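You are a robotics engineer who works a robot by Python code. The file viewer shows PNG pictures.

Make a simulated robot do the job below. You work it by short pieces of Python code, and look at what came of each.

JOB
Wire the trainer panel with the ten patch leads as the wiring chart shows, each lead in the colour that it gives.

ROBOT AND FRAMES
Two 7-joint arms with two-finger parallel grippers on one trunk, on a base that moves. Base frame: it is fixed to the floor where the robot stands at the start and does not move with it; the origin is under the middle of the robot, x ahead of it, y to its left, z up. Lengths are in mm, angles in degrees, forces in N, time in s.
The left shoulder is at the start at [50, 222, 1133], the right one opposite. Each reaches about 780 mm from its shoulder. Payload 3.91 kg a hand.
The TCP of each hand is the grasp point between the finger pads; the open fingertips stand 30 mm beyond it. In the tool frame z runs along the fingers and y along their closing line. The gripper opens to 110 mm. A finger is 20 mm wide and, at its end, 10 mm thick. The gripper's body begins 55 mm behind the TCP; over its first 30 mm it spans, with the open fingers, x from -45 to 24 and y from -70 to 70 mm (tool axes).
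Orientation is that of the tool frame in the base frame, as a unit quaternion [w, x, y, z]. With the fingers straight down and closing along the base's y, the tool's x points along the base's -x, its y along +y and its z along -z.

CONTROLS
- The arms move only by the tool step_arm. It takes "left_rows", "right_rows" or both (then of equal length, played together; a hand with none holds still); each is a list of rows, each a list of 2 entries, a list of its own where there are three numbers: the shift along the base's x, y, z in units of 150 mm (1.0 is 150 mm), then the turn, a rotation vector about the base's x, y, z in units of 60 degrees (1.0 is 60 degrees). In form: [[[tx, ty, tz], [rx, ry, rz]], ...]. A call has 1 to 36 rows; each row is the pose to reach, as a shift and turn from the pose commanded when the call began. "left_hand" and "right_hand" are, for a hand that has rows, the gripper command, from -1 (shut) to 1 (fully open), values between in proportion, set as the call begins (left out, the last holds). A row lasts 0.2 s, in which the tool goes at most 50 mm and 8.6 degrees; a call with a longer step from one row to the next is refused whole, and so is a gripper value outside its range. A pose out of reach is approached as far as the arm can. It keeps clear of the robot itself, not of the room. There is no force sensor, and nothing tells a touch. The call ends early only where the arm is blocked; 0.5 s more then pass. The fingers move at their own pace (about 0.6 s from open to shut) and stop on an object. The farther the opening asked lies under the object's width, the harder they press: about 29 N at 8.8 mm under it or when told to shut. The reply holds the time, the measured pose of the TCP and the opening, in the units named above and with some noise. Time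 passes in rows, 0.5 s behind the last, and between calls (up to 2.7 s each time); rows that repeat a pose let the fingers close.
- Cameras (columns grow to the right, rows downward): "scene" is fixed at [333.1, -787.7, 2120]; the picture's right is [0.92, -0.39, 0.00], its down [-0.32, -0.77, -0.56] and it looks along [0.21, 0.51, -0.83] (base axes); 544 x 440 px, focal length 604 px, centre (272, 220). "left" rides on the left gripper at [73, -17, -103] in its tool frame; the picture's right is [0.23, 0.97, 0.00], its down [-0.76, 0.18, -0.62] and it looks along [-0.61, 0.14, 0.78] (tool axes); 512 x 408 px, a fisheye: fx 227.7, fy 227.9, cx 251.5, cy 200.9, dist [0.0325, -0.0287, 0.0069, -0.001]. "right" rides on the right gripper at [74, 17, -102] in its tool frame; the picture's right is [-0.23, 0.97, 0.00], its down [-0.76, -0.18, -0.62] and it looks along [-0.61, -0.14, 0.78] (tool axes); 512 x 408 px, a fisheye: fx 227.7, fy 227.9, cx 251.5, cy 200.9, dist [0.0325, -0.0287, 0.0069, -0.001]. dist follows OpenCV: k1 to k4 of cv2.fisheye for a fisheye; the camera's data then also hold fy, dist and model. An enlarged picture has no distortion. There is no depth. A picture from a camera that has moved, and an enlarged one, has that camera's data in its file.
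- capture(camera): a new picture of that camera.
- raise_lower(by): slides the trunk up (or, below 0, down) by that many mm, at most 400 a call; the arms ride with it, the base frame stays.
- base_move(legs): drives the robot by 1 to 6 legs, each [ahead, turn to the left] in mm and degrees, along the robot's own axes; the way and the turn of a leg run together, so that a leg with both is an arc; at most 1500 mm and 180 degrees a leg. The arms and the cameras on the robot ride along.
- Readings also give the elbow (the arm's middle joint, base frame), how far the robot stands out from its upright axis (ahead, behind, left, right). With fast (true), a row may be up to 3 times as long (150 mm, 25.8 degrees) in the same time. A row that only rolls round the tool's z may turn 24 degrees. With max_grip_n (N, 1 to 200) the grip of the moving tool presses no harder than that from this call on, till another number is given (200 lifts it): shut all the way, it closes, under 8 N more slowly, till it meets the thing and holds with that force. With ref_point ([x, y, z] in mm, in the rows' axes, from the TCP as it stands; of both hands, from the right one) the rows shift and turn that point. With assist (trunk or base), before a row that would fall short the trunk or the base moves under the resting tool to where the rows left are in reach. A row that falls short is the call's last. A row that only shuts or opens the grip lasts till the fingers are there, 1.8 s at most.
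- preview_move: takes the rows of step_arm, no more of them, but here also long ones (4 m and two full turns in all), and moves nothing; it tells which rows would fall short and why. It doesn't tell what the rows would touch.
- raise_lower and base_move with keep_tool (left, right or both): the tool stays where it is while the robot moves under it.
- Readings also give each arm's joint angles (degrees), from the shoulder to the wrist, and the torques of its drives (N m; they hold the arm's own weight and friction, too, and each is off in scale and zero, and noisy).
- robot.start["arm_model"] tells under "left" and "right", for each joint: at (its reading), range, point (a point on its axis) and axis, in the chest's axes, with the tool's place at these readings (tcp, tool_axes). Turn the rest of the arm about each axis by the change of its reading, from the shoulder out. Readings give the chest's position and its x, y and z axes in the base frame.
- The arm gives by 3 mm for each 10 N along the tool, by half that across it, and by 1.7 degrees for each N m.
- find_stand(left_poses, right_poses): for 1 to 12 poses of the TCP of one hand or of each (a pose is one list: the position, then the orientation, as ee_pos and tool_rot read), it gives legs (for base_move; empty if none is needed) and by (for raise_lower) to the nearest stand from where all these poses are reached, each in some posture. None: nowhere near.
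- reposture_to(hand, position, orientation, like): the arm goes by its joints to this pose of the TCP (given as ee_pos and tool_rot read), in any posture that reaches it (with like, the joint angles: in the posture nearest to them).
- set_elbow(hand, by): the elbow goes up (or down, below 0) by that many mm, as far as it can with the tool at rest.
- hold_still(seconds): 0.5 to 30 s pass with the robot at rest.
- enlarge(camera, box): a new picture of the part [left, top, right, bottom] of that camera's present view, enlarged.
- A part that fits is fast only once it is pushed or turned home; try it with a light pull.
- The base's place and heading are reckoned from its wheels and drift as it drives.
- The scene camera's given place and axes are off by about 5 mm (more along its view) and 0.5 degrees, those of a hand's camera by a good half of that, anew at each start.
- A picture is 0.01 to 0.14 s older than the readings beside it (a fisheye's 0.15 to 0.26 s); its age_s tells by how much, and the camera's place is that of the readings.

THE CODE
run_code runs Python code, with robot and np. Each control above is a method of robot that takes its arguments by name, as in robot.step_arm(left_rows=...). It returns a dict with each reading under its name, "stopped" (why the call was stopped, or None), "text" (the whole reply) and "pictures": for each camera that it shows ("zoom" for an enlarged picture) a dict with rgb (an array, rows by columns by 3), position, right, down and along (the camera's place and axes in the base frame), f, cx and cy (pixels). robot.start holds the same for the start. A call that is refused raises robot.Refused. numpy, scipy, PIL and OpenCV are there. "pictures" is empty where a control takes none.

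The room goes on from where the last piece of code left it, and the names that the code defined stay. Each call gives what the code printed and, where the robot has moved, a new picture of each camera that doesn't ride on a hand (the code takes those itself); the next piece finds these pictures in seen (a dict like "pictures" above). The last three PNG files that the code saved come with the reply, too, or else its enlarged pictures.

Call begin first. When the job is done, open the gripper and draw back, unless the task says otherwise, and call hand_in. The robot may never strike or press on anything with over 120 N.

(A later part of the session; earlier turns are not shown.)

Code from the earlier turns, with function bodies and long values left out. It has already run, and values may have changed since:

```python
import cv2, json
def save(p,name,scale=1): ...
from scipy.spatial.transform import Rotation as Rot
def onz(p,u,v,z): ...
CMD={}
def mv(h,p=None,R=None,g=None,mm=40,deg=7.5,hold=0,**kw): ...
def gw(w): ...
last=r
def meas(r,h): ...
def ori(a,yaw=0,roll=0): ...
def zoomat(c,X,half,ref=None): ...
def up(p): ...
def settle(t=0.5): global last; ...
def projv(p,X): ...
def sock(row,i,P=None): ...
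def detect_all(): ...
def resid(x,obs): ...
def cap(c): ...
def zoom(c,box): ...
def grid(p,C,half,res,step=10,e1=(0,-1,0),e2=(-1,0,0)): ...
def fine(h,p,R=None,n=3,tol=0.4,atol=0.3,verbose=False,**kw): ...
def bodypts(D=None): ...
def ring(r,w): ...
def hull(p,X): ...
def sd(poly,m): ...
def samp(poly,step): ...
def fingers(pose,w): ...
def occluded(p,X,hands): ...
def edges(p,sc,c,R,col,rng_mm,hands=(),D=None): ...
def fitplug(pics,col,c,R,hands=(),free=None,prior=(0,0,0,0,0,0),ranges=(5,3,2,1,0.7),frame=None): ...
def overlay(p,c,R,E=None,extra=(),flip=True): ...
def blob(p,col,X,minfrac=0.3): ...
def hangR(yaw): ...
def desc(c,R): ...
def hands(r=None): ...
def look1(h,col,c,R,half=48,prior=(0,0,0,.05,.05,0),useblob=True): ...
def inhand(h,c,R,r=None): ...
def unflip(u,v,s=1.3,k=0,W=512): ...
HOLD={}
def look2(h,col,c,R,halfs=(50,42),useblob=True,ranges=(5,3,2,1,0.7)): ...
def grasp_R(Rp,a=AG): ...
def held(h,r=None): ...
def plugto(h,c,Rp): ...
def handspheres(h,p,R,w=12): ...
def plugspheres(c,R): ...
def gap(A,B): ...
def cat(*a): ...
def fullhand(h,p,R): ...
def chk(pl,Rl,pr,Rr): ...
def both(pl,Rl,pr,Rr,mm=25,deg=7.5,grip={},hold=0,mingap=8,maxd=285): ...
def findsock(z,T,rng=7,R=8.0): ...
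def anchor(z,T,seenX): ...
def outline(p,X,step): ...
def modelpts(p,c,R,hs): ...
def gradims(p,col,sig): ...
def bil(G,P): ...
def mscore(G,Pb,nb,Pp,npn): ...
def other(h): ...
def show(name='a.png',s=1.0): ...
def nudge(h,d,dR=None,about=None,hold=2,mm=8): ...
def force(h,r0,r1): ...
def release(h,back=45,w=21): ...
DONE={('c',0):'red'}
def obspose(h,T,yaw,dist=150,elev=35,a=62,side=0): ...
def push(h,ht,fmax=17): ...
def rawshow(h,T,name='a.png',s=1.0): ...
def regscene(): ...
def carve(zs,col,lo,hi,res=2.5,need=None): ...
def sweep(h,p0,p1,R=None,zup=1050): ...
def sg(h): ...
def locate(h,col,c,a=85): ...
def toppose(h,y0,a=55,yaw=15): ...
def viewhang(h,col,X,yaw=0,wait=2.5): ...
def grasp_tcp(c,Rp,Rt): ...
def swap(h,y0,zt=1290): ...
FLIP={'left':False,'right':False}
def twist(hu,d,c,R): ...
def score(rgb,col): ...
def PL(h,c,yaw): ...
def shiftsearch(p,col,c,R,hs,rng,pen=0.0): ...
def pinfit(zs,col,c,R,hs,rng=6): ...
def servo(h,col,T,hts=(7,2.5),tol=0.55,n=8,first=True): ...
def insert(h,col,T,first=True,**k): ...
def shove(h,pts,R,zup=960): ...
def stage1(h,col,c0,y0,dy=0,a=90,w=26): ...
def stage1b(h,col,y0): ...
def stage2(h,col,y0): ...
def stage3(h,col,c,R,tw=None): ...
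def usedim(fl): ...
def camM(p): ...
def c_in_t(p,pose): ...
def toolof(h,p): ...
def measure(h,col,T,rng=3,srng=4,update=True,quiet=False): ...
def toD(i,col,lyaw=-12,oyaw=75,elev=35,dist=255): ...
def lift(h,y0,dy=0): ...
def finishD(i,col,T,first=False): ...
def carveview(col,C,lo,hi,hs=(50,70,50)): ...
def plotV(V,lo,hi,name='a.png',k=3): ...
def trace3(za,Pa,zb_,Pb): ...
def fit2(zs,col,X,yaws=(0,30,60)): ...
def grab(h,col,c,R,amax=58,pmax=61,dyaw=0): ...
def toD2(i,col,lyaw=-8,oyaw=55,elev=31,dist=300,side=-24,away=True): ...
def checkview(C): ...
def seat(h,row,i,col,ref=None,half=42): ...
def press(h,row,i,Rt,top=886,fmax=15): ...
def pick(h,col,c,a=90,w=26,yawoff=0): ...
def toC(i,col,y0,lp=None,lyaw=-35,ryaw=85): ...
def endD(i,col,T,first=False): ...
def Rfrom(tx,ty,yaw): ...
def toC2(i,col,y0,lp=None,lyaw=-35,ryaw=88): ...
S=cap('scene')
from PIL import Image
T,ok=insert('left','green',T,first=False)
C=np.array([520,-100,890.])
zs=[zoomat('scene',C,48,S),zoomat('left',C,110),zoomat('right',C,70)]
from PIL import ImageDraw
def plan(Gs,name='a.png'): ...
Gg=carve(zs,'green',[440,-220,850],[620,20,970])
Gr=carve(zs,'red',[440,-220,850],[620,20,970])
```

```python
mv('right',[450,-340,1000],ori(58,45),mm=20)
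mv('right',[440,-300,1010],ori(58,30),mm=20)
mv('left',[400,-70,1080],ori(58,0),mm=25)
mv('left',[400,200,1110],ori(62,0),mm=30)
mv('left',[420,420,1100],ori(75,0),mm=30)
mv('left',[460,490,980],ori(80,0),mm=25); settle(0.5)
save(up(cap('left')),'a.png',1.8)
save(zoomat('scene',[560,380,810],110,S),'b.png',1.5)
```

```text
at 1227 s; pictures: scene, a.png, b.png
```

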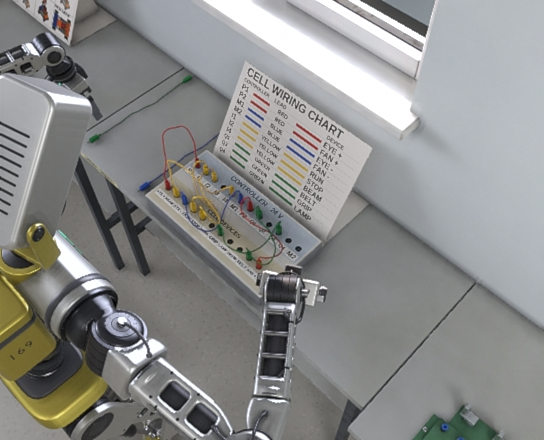

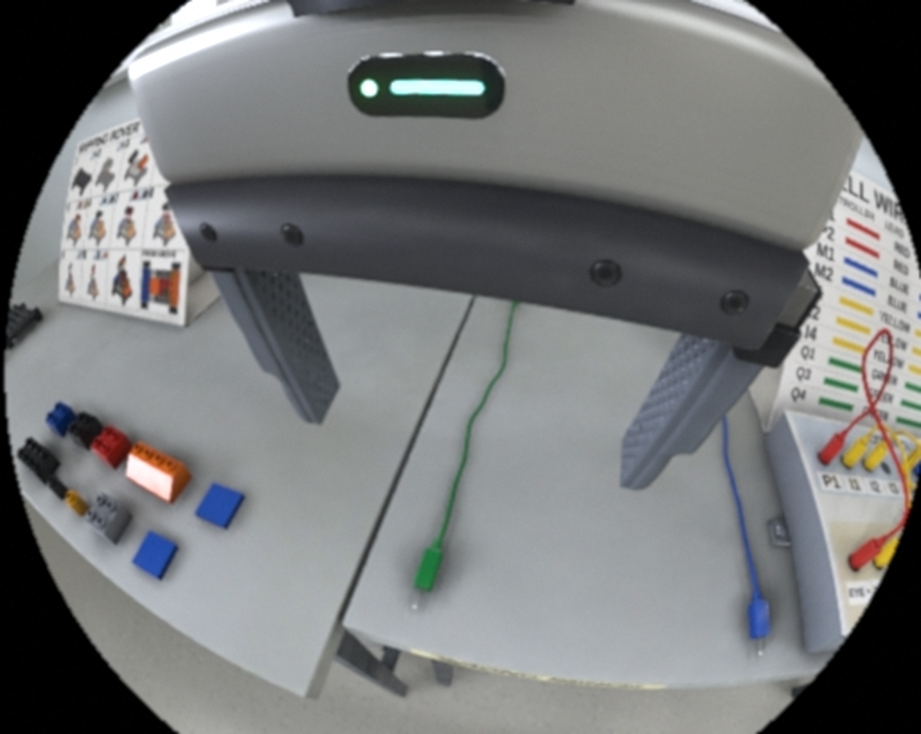

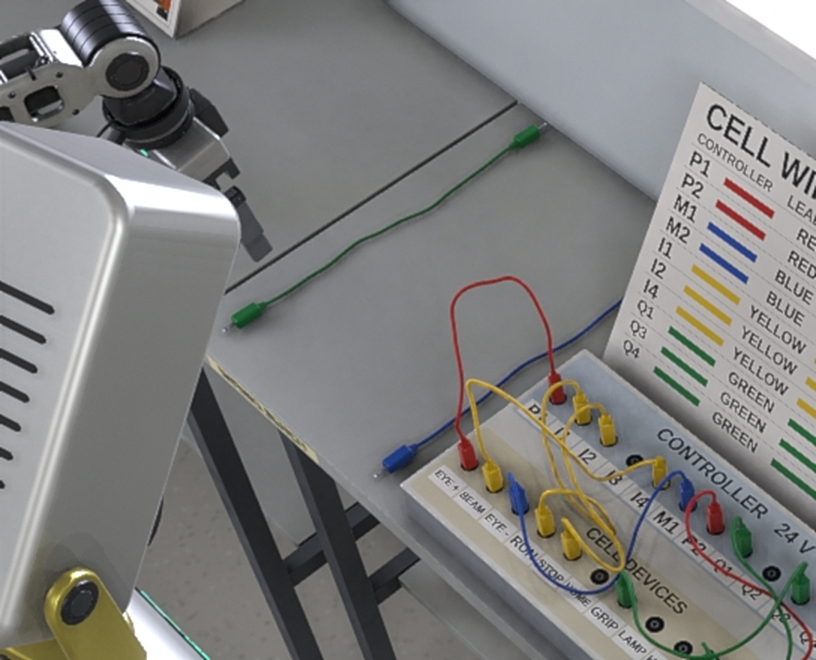

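```python
p=cap('left'); 
z=zoomat('left',[470,508,806],50); b=blob(z,'green',np.array([470,508,806.])); c0=onz(z,*b,807); print(c0)
pick('left','green',c0,a=90,w=26)
```

```text
[466.27 511.43 807.  ]
lying [465.44 511.21 805.3 ] yaw -0.9 102 94
 again [466.42 510.75 805.3 ] 95 90 [ -0.62  -0.41 -20.  ]
 width 10.8
at 1232 s; pictures: scene, a.png
```

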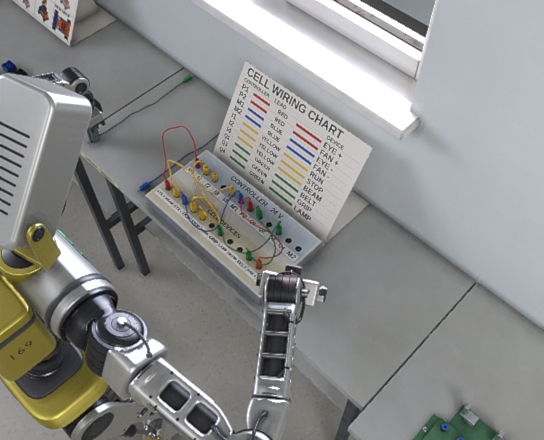

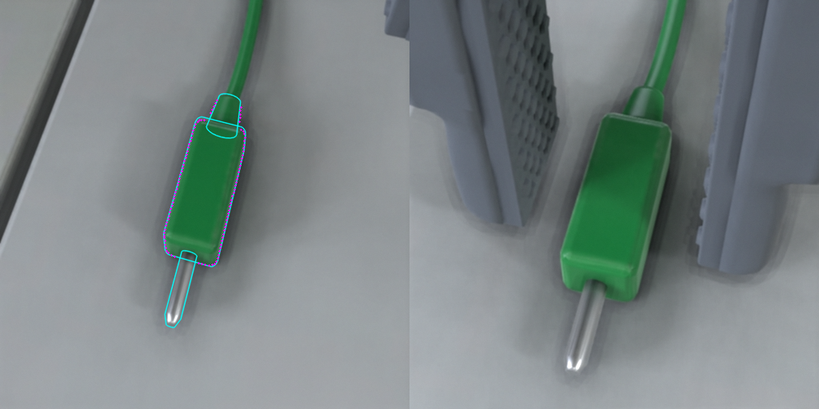

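```python
lift('left',-60,-20)
print(last['left_gripper_width'])
X=np.array([545,-53,981.])
mv('right',[430,-200,1015],ori(55,45),g=gw(70),mm=20)
mv('right',[478,-115,1015],ori(55,45),mm=15); settle(2.5)
zA=zoomat('right',X,60)
save(np.hstack([up(cap('left')),up(cap('right'))]),'b.png',1.1); save(up(zA),'a.png')
```

```text
10.8
at 1254 s; pictures: scene, b.png, a.png
```

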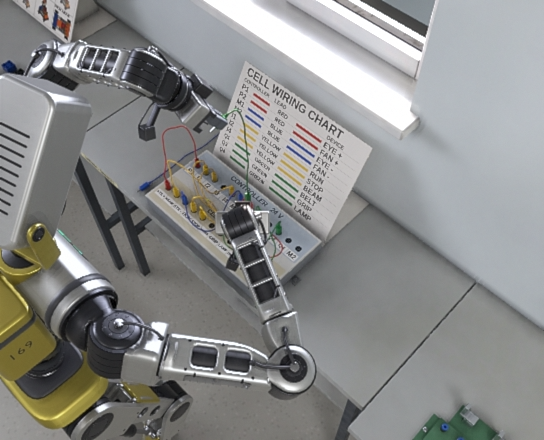

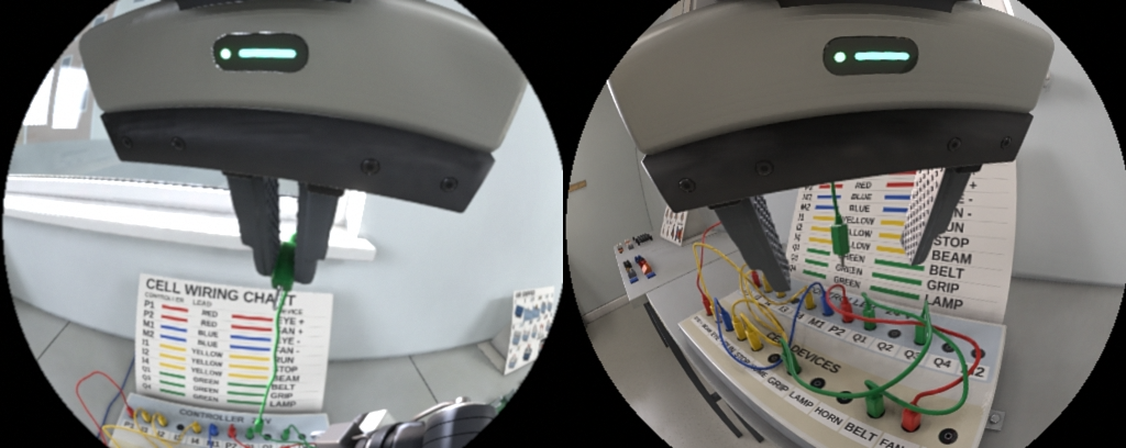

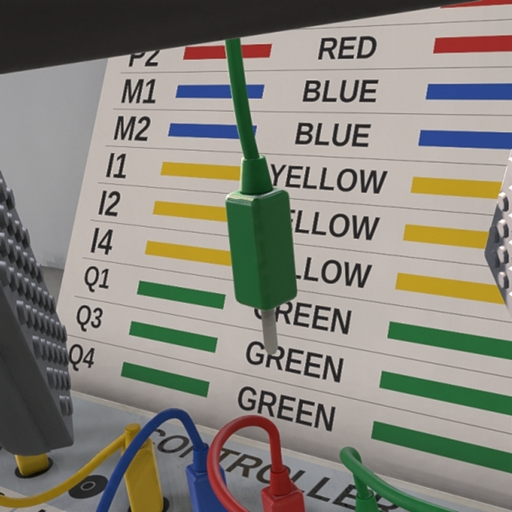

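```python
mv('right',[465,-45,1012],ori(55,-8),mm=15); settle(1.0)
zB=zoomat('right',X,60)
c,R,o=fit2([zA,zB],'green',X,yaws=(-10,)); save(o,'a.png')
```

```text
[542.23 -56.38 983.28] [1.09, 1.09]
c [542.69 -56.65 982.25] tip [541.18 -57.1  954.29] tilt [-3.09 -0.9 ] yaw -14.4 175 134
at 1258 s; pictures: scene, a.png
```

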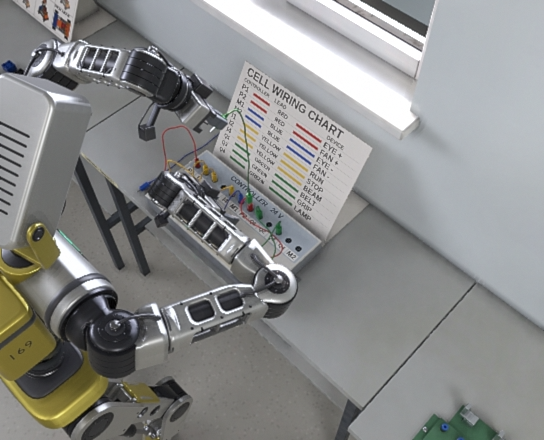

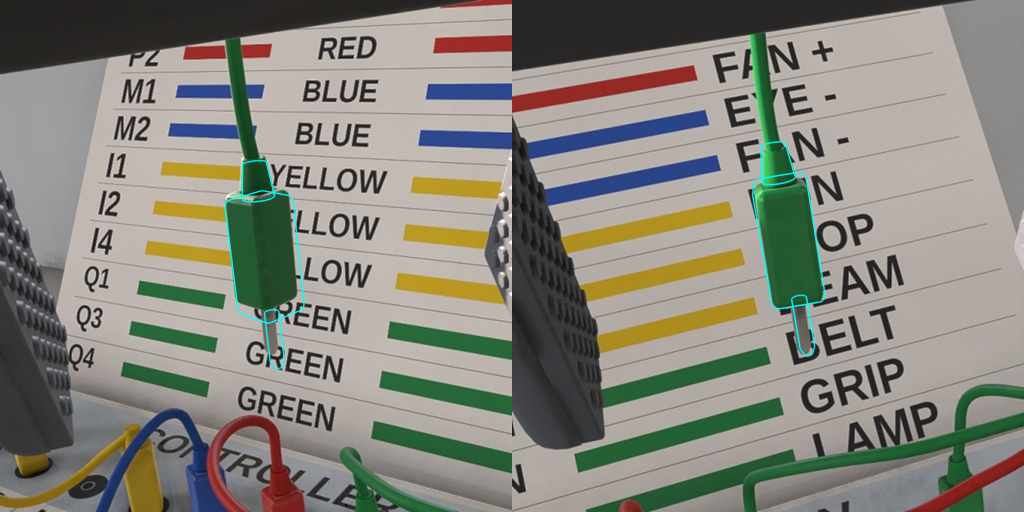

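```python
o=grab('right','green',c,R,dyaw=-5); save(o,'a.png')
```

```text
a 58 in hand [ 1.3   1.01 22.03] e [-1.84  0.95 -5.57] 74 54
 a 58 in hand [ 2.16 -0.49 28.58] e [-0.92 -0.53  0.99] 84 62
 width 10.7
at 1262 s; pictures: scene, a.png
```

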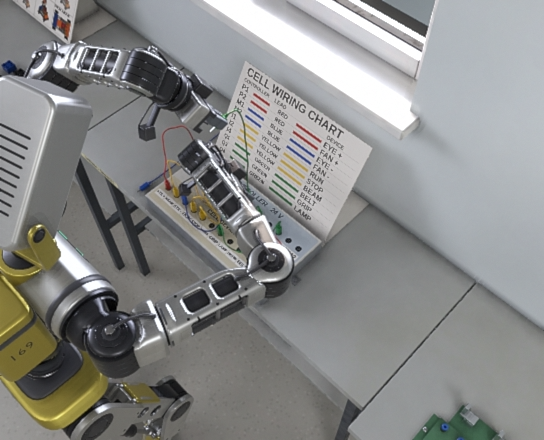

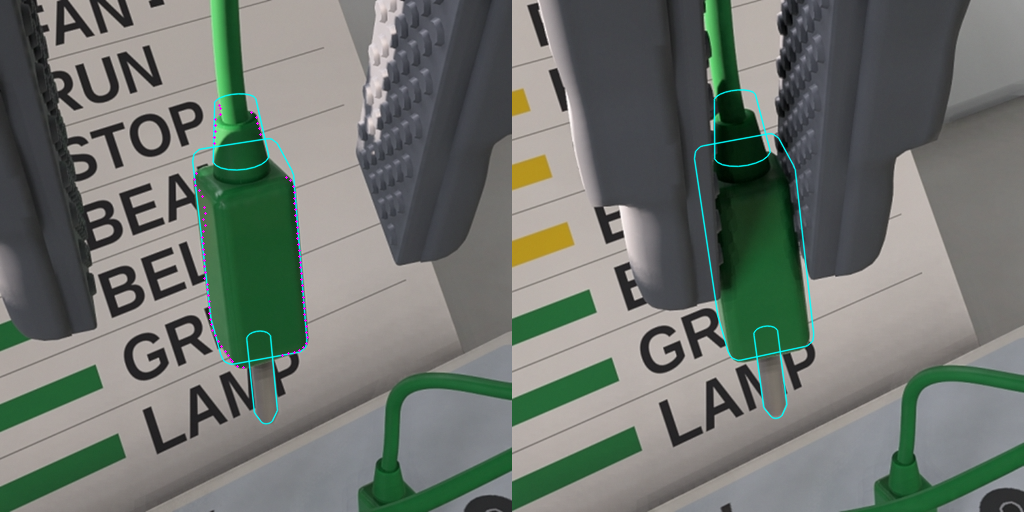

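```python
c,R=held('right'); print(c,R,HOLD['right'])
z1=zoomat('right',c,60); z2=zoomat('left',c,25); z3=zoomat('scene',c,16,S)
tp=toolof('right',z1)
c2,R2,inf=fitplug([z1],'green',tp[0]+tp[1]@HOLD['right'][0],tp[1]@HOLD['right'][1],hands=[(tp,10.7)],prior=(0,0,0,.005,.005,0.002),ranges=(8,5,3,2,1,0.7))
print(tp[1].T@(c2-tp[0]),tp[1].T@R2,inf['n'],inf['inl'])
save(np.hstack([overlay(z1,c2,R2,inf['E'][0]),overlay(z2,c,R),cv2.resize(z3['rgb'],(512,512))]),'a.png')
```

```text
[544.79 -55.63 985.79] [[ 0.33  0.94 -0.05]
 [ 0.94 -0.34 -0.01]
 [-0.03 -0.05 -1.  ]] (array([ 2.16,  1.2 , 28.58]), array([[ 0.  , -0.85,  0.53],
       [ 1.  ,  0.  ,  0.  ],
       [ 0.  ,  0.53,  0.85]]))
[-3.87 -0.24 43.41] [[-0.03 -0.82  0.57]
 [ 1.   -0.03 -0.  ]
 [ 0.02  0.57  0.82]] 58 58
at 1262 s; pictures: a.png
```

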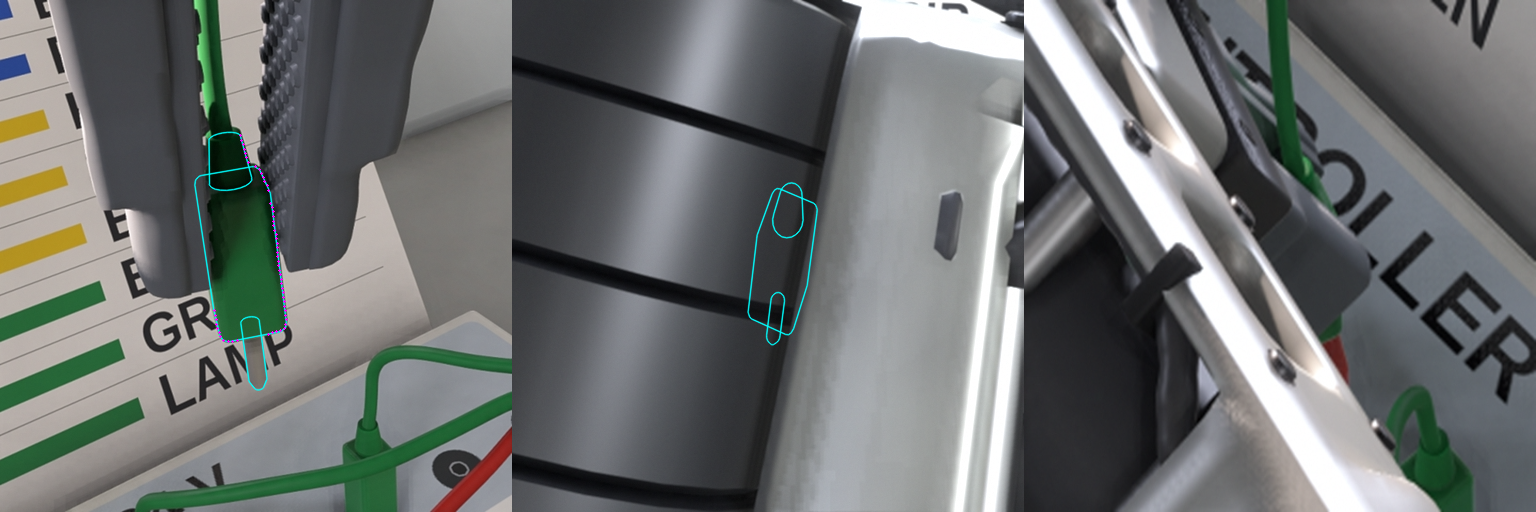

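```python
z3=zoomat('scene',c,18,S); p,Rt=meas(last,'right')
def fingerpts(p,Rt,w,s):
    return np.array([p+Rt@[x,s*(w/2+t)+0.0,z] for x in (-10,10) for t in (0,10) for z in (0,30)])
ims=[]
for cc in ([2.16,1.2,28.58],[0,1.2,36],[-3.87,1.2,43.4]):
    im=overlay(z3,p+Rt@np.array(cc),Rt@HOLD['right'][1],flip=False).copy()
    for s in (-1,):
        uv=projv(z3,fingerpts(p,Rt,12,s)); hh=cv2.convexHull(uv.astype(np.int32)); cv2.polylines(im,[hh],True,(255,255,0),1)
    ims.append(im)
save(np.hstack(ims),'a.png',1.0)
```

```text
at 1262 s; pictures: a.png
```

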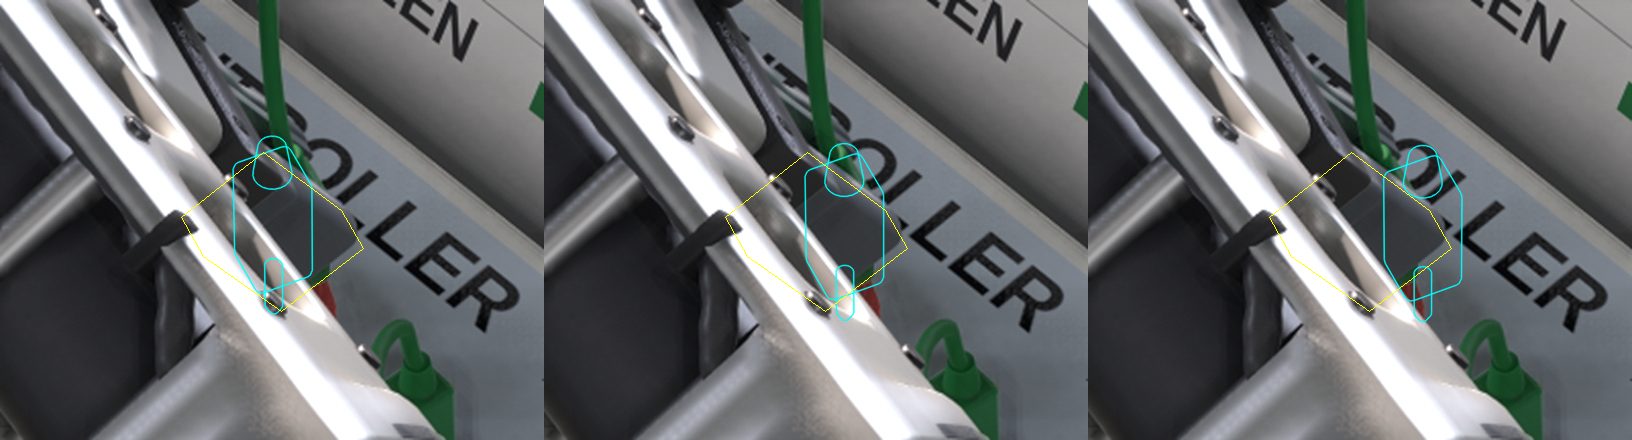

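```python
Rt=CMD['right'][1]
mv('right',g=gw(26),hold=3)
nudge('right',Rt@np.array([-1.5,0,5.0]),mm=4,hold=5)
za=zoomat('right',c,55)
r=mv('right',g=-1,hold=4); print(r['right_gripper_width'])
z3=zoomat('scene',c,18,S); p,Rt=meas(last,'right'); z1=zoomat('right',c,55); tp=toolof('right',z1)
im=overlay(z3,p+Rt@HOLD['right'][0],Rt@HOLD['right'][1],flip=False).copy()
uv=projv(z3,fingerpts(p,Rt,12,-1)); cv2.polylines(im,[cv2.convexHull(uv.astype(np.int32))],True,(255,255,0),1)
save(np.hstack([up(za),overlay(z1,tp[0]+tp[1]@HOLD['right'][0],tp[1]@HOLD['right'][1]),cv2.resize(im,(633,512))]),'a.png')
```

```text
10.9
at 1267 s; pictures: scene, a.png
```

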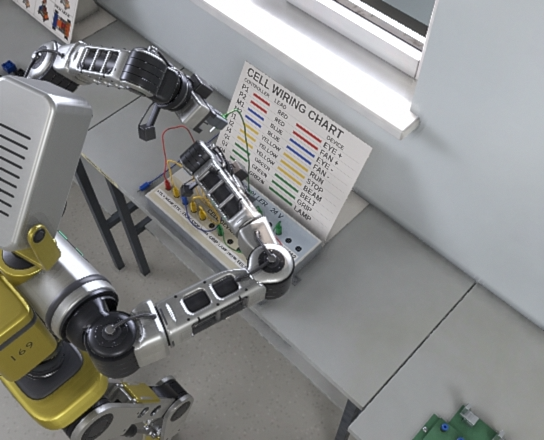

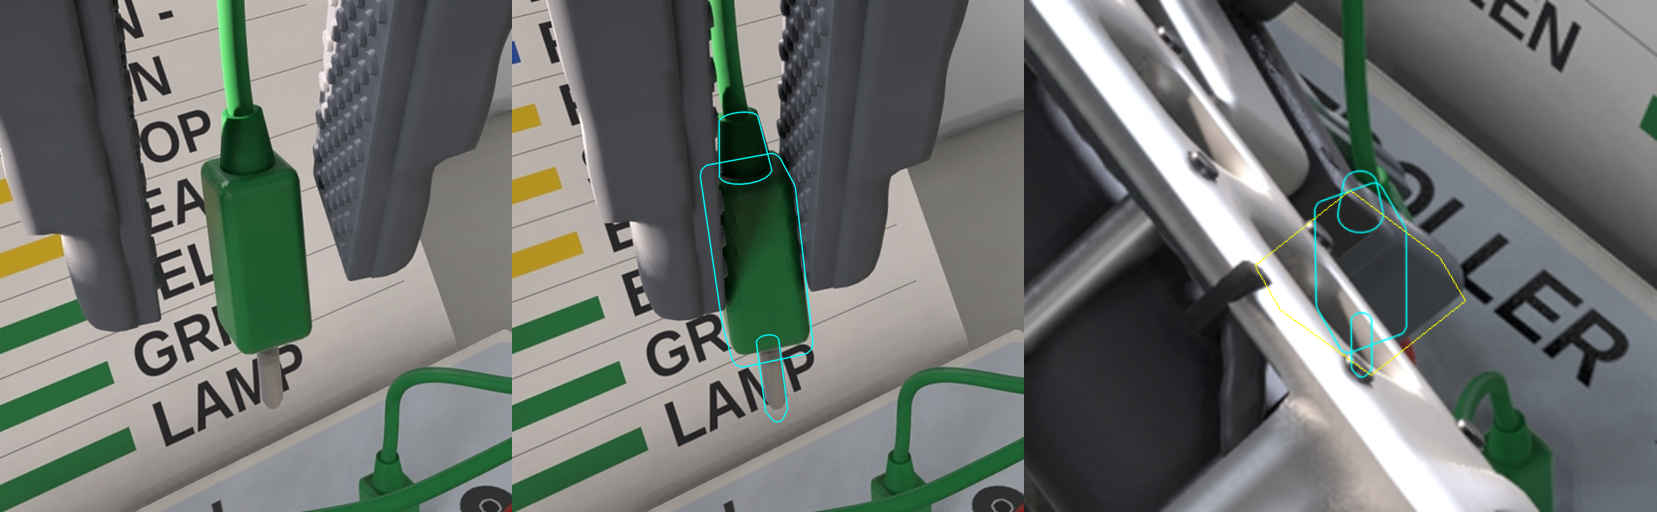

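```python
cc,RR=HOLD['right']; HOLD['right']=(np.array([1.0,1.2,28.5]),RR)
c,R=stage2('right','green',-60)
c,R,o,zs=look2('left','green',np.array([502,-50.5,1008.]),Rfrom(-24.5,-7.8,-66.5),halfs=(55,42),ranges=(3,2,1,0.7)); save(o,'b.png',0.9)
```

```text
[69.8, 4.1, -99.3, 102.4, -18.5, -95.3, 96.1] [ 367.39  231.5  1064.8 ]
 blobs [ 502.73  -49.72 1007.03] [0.15, 0.15]
left c [ 505.6   -50.22 1004.88] tip [495.8  -53.17 978.82] tilt [-20.47  -6.04] yaw -15.8 167 135 0.14 [ 0.04 -0.03]
 blobs [ 502.81  -49.74 1006.61] [0.23, 0.23]
left c [ 503.1   -50.02 1005.84] tip [491.15 -52.8  980.67] tilt [-25.26  -5.7 ] yaw -67.8 221 191 0.12 [-0.11 -0.17]
at 1280 s; pictures: scene, a.png, b.png
```

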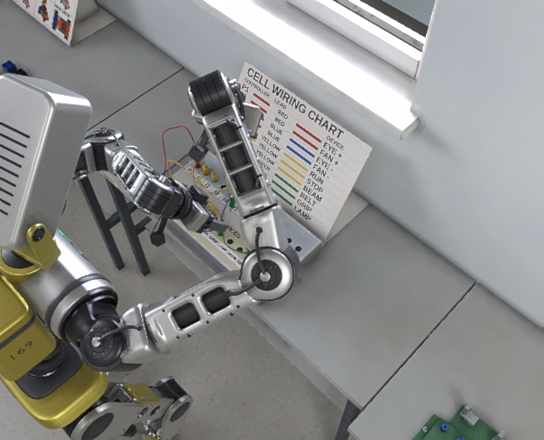

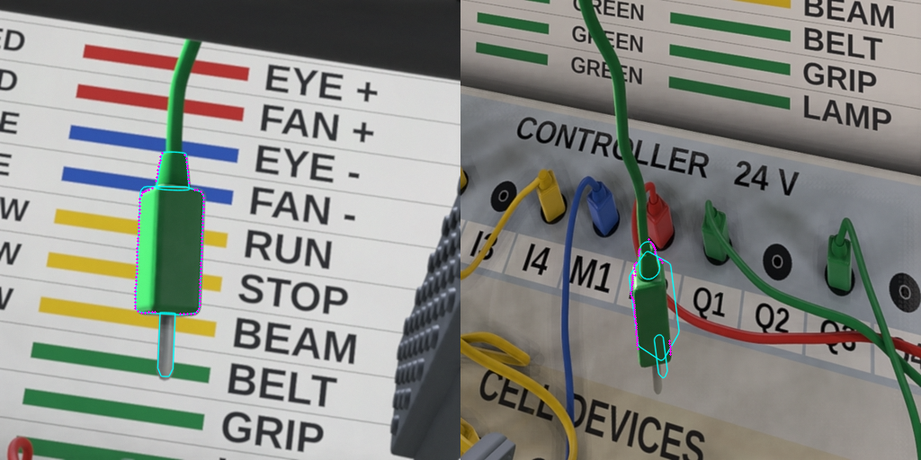

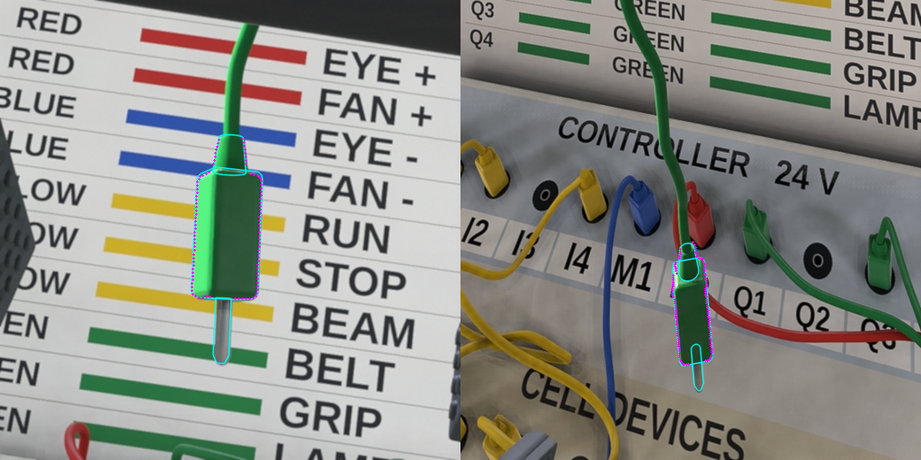

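```python
o=grab('left','green',c,R); save(o,'a.png'); print(HOLD)
```

```text
a 58 in hand [ 0.57 -2.48 25.38] e [-2.6  -2.45 -2.22] 89 80
 a 58 in hand [ 1.82 -0.57 27.58] e [-1.18 -0.59 -0.15] 94 84
 width 11.0
{'left': (array([ 1.82,  1.2 , 27.58]), array([[ 0.  , -0.87,  0.49],
       [ 1.  ,  0.  ,  0.  ],
       [ 0.  ,  0.49,  0.87]])), 'right': (array([ 1. ,  1.2, 28.5]), array([[ 0.  , -0.85,  0.53],
       [ 1.  ,  0.  ,  0.  ],
       [ 0.  ,  0.53,  0.85]]))}
at 1286 s; pictures: scene, a.png
```

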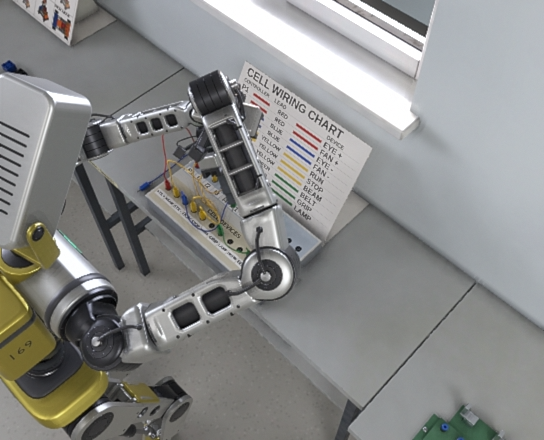

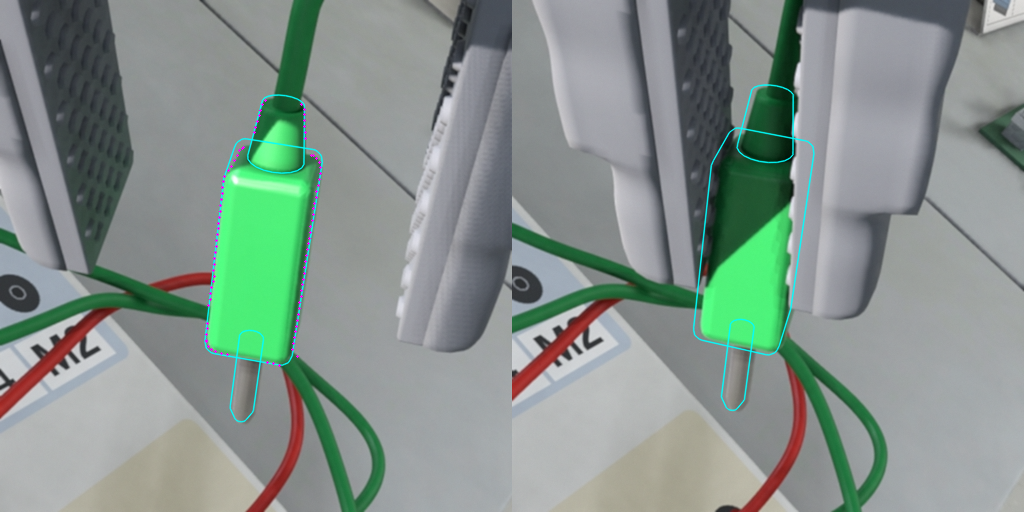

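```python
T=toC2(10,'green',-60,lp=[428,-165,950])
```

```text
sock [ 591.01 -146.33  845.96] [(0.65, 0.73), (0.6, 0.58)] off [ 1.98  0.29 15.32] tilt [ 0.46 -0.23] 116 0.07 hold [ 0.05  1.25 29.45]
at 1295 s; pictures: scene, b.png, a.png
```

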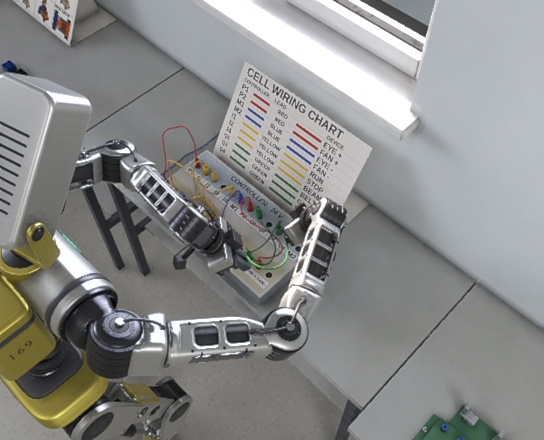

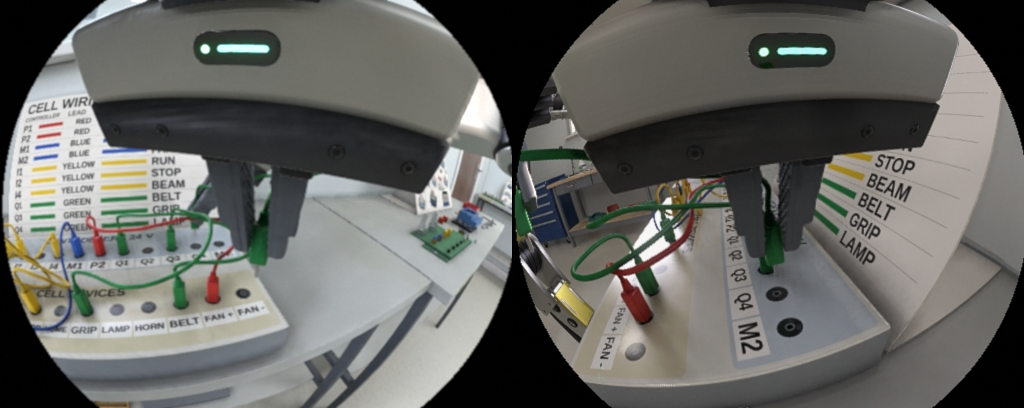

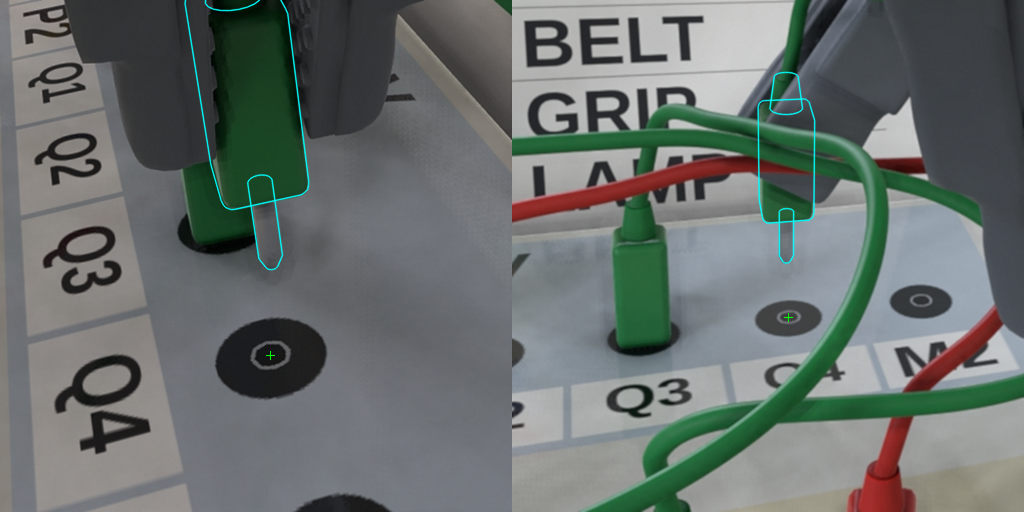

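```python
T,ok=insert('right','green',T,first=False); print(ok)
```

```text
sock [ 591.   -146.36  845.96] [(0.66, 0.73), (0.62, 0.57)] off [ 2.03  0.35 15.33] tilt [ 0.52 -0.16] 118 0.13 hold [ 0.08  1.26 29.46]
sock [ 589.61 -146.68  845.9 ] [(0.59, 0.77), (0.61, 0.57)] off [0.41 0.19 6.61] tilt [0.54 0.02] 101 0.15 hold [ 0.7   1.44 27.96]
sock [ 590.   -146.66  845.98] [(0.61, 0.74), (0.57, 0.58)] off [0.4  0.05 2.35] tilt [0.7  0.12] 78 0.11 hold [ 0.56  1.48 28.09]
4:3.9/2N 7:6.0/4N 10:7.1/4N 13:8.4/8N 16:10.7/8N 19:13.5/10N 22:13.6/14N 25:13.7/17N 28:13.7/24N lat [-0.81  0.13] [6.66 5.62] OK
True
at 1304 s; pictures: scene, a.png
```

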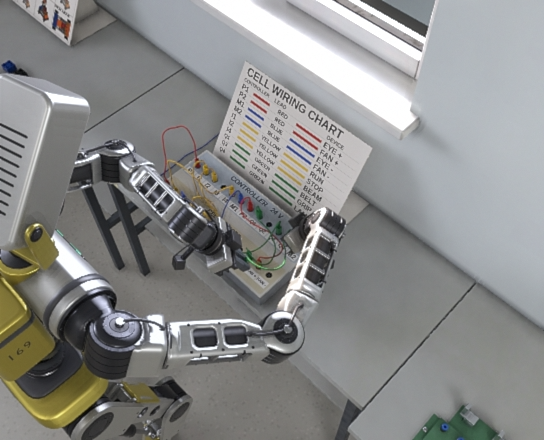

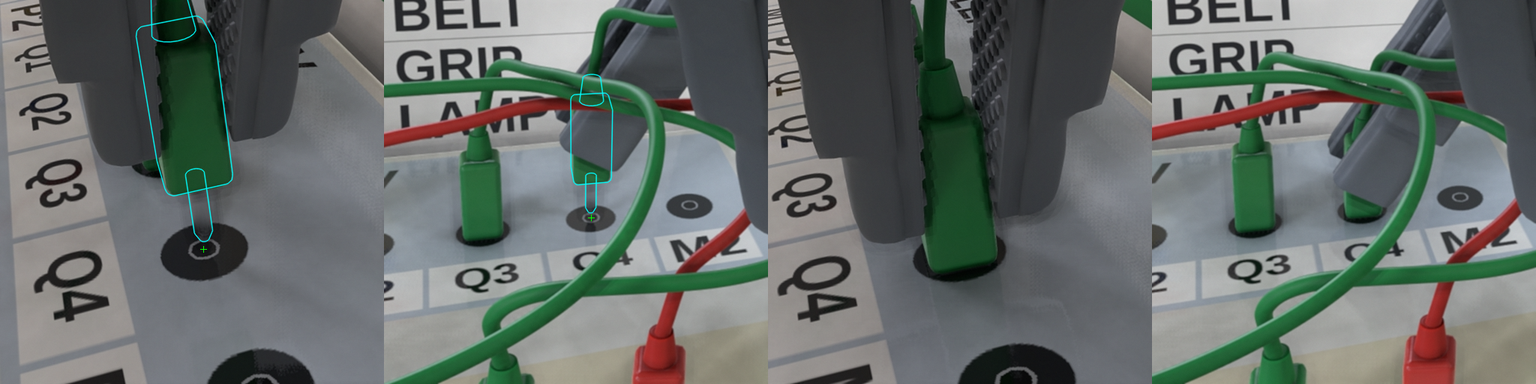

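```python
release('right',back=35); DONE[('c',10)]='green'; settle(0.5); checkview([540,-150,920])
```

```text
at 1307 s; pictures: scene, b.png, c.png
```

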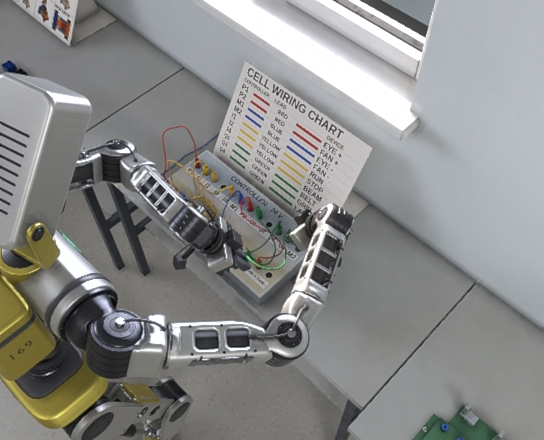

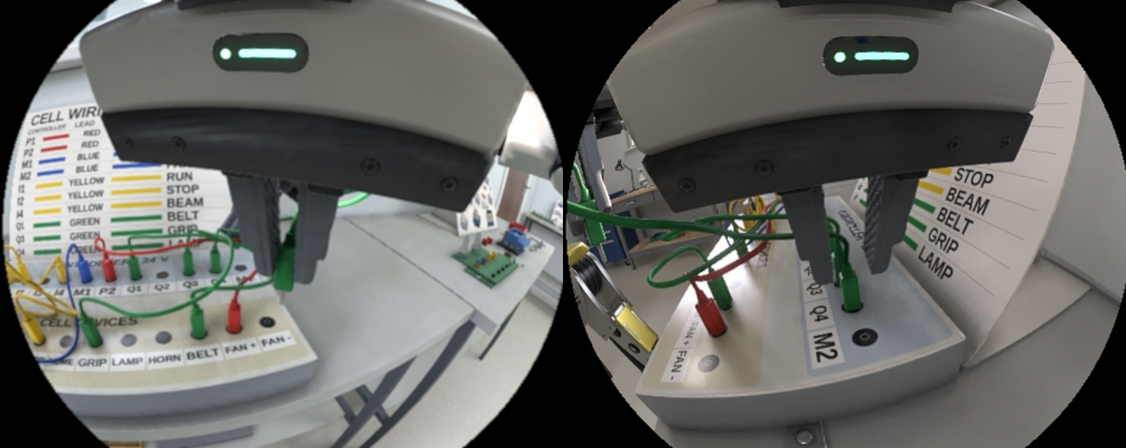

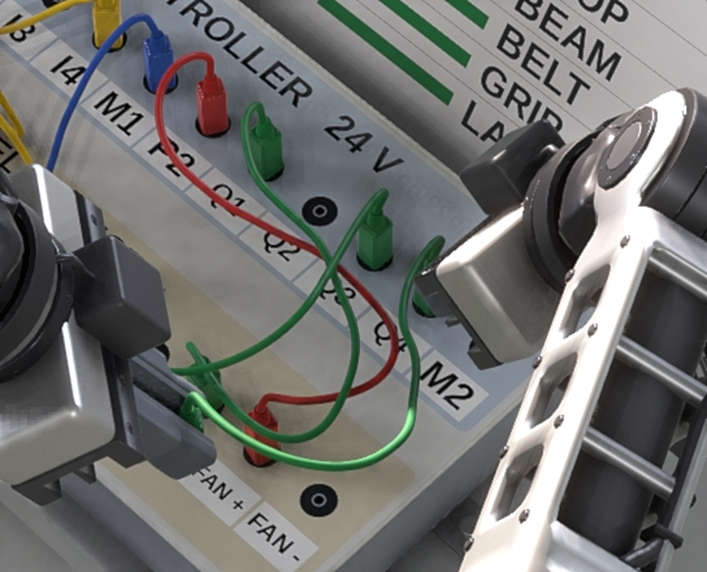

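```python
mv('right',[600,-234,935],mm=12)
mv('right',[600,-324,975],mm=15)
T=sock('d',7)+[0,0,1]; lyaw=-8
both(*PL('left',T+[-45,-70,140],-22),*CMD['right'],mm=15)
both(*PL('left',T+[-10,-5,125],lyaw),[470,-360,1010],ori(60,55),mm=15)
Rr=obspose('right',T,54,dist=315,elev=33,side=-24); print(Rr[0])
both(*PL('left',T+[12,0,90],lyaw),[435,-300,995],Rr[1],mm=15)
settle(0.5)
checkview([520,-100,920])
```

```text
[ 437.41 -217.83  961.1 ]
at 1316 s; pictures: scene, b.png, c.png
```

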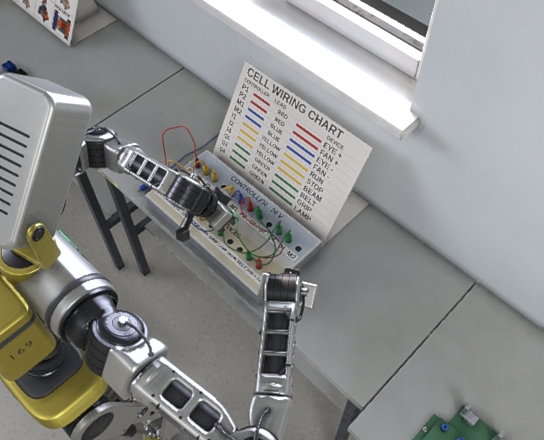

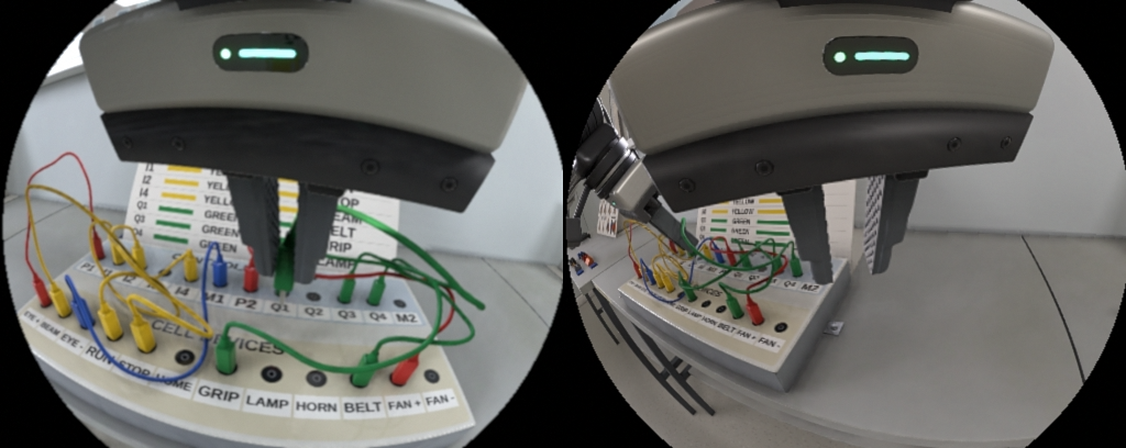

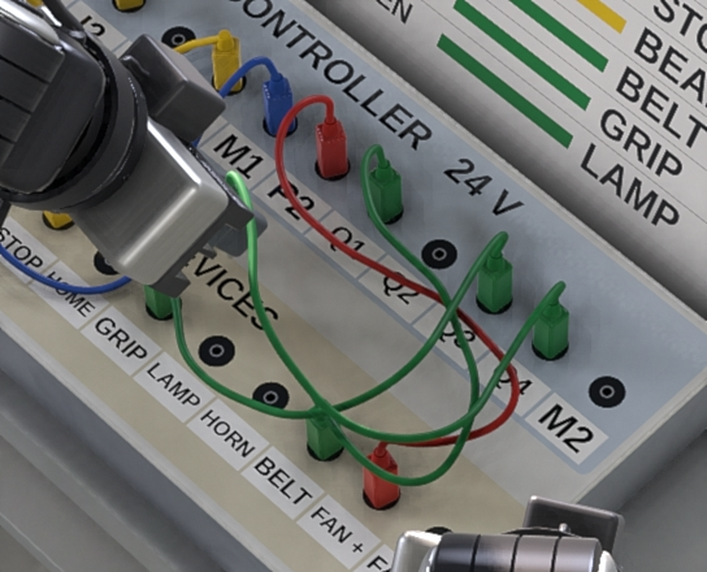

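```python
both(*PL('left',T+[16,0,70],lyaw),*Rr,mm=15)
both(*PL('left',T+[16,0,44],lyaw),*Rr,mm=10)
both(*PL('left',T+[0,0,41],lyaw),*Rr,mm=6); settle(0.7)
save(np.hstack([up(cap('left')),up(cap('right'))]),'b.png',1.0)
T,off,R=measure('left','green',T,7,7); show('a.png',1.0)
```

```text
sock [488.15 -44.69 842.49] [(0.63, 0.7), (0.62, 0.72)] off [ 1.91 -0.47 11.87] tilt [-3.1   0.65] 61 -0.1 hold [-0.48  0.76 31.71]
at 1320 s; pictures: scene, b.png, a.png
```

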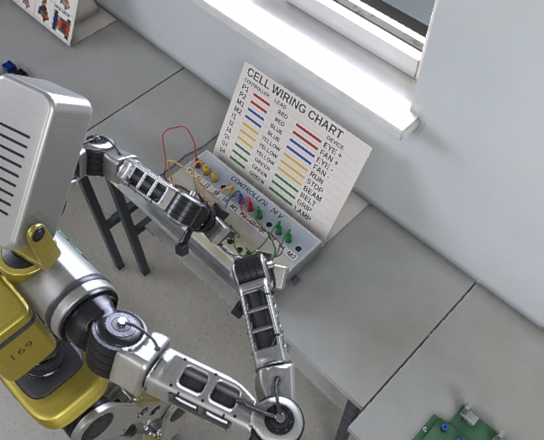

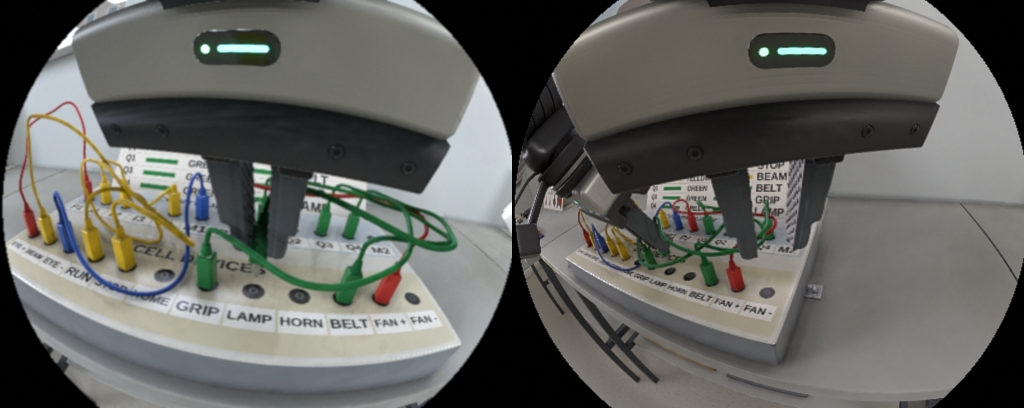

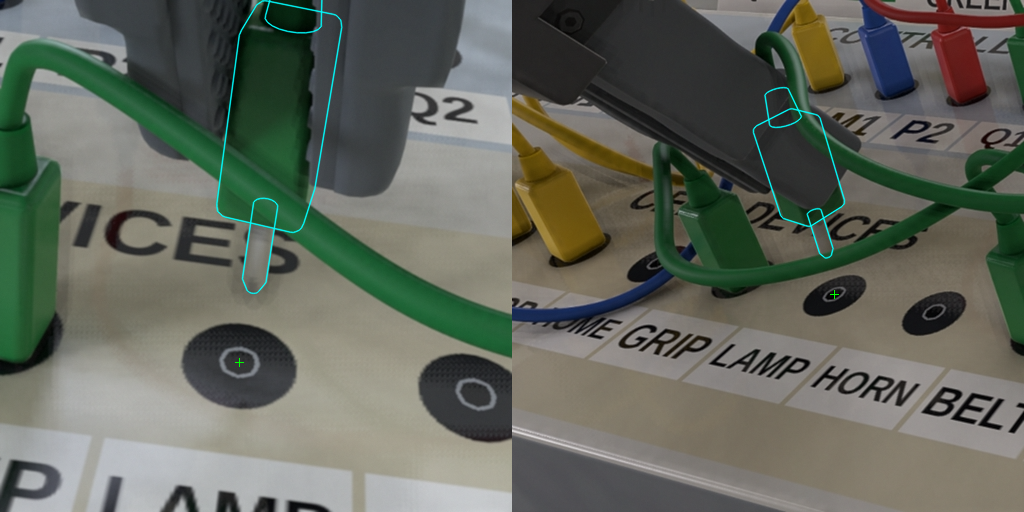

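```python
T=sock('d',7)+[0,0,1]
T,off,R=measure('left','green',T,4,5); show('a.png',1.4)
```

```text
sock [488.07 -44.68 842.56] [(0.62, 0.69), (0.59, 0.74)] off [ 1.9  -0.5  11.78] tilt [-3.86  0.22] 62 -0.05 hold [-0.73  0.99 31.86]
at 1320 s; pictures: a.png
```

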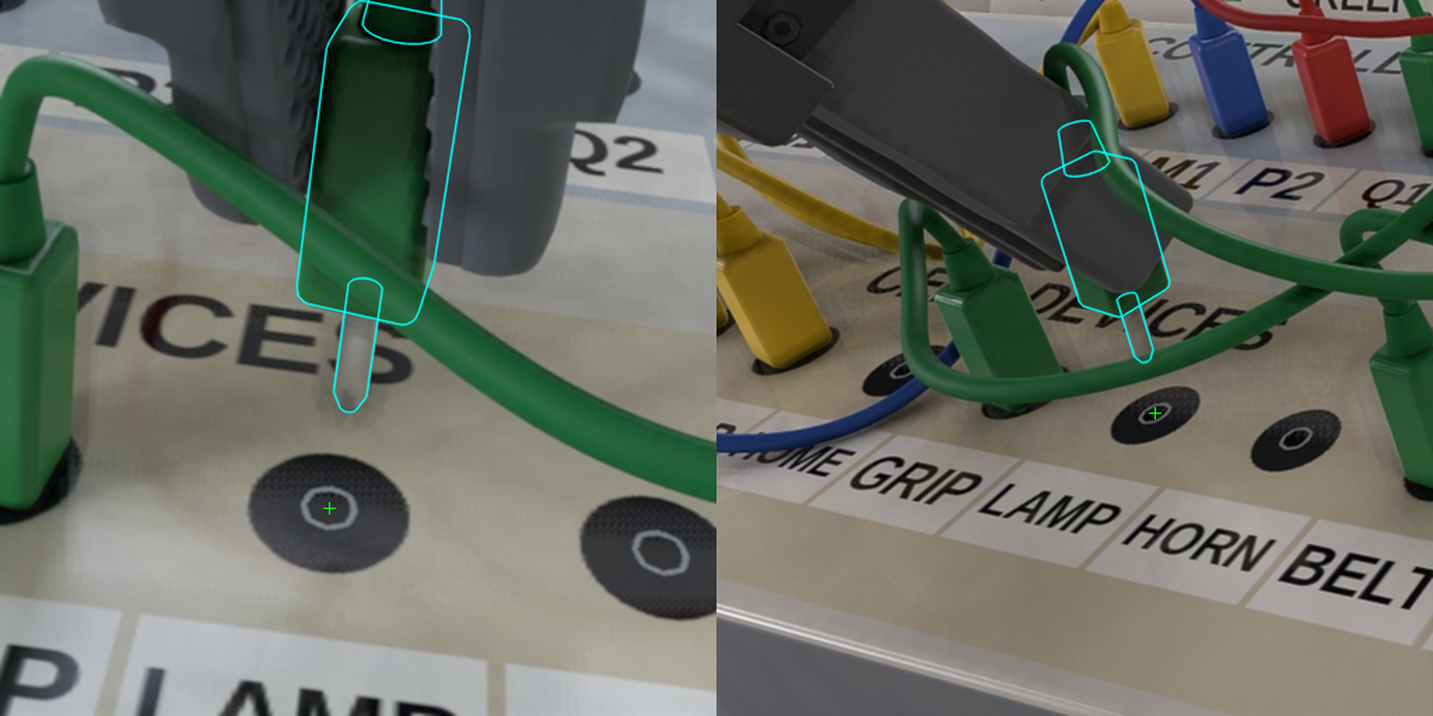

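```python
usedim(FLIP['left'])
rv=np.cross(R[:,2],[0,0,-1]); dR=Rot.from_rotvec(rv*0.9).as_matrix()
nudge('left',np.array([0,0,6.])-off,dR,T+off)
T,off,R=measure('left','green',T,2.5,4); show('a.png',1.4)
```

```text
sock [488.41 -44.97 842.99] [(0.47, 0.67), (0.49, 0.04)] off [-0.23  0.06  6.81] tilt [-0.76 -0.3 ] 49 -0.18 hold [-0.34  1.13 30.83]
at 1321 s; pictures: scene, a.png
```

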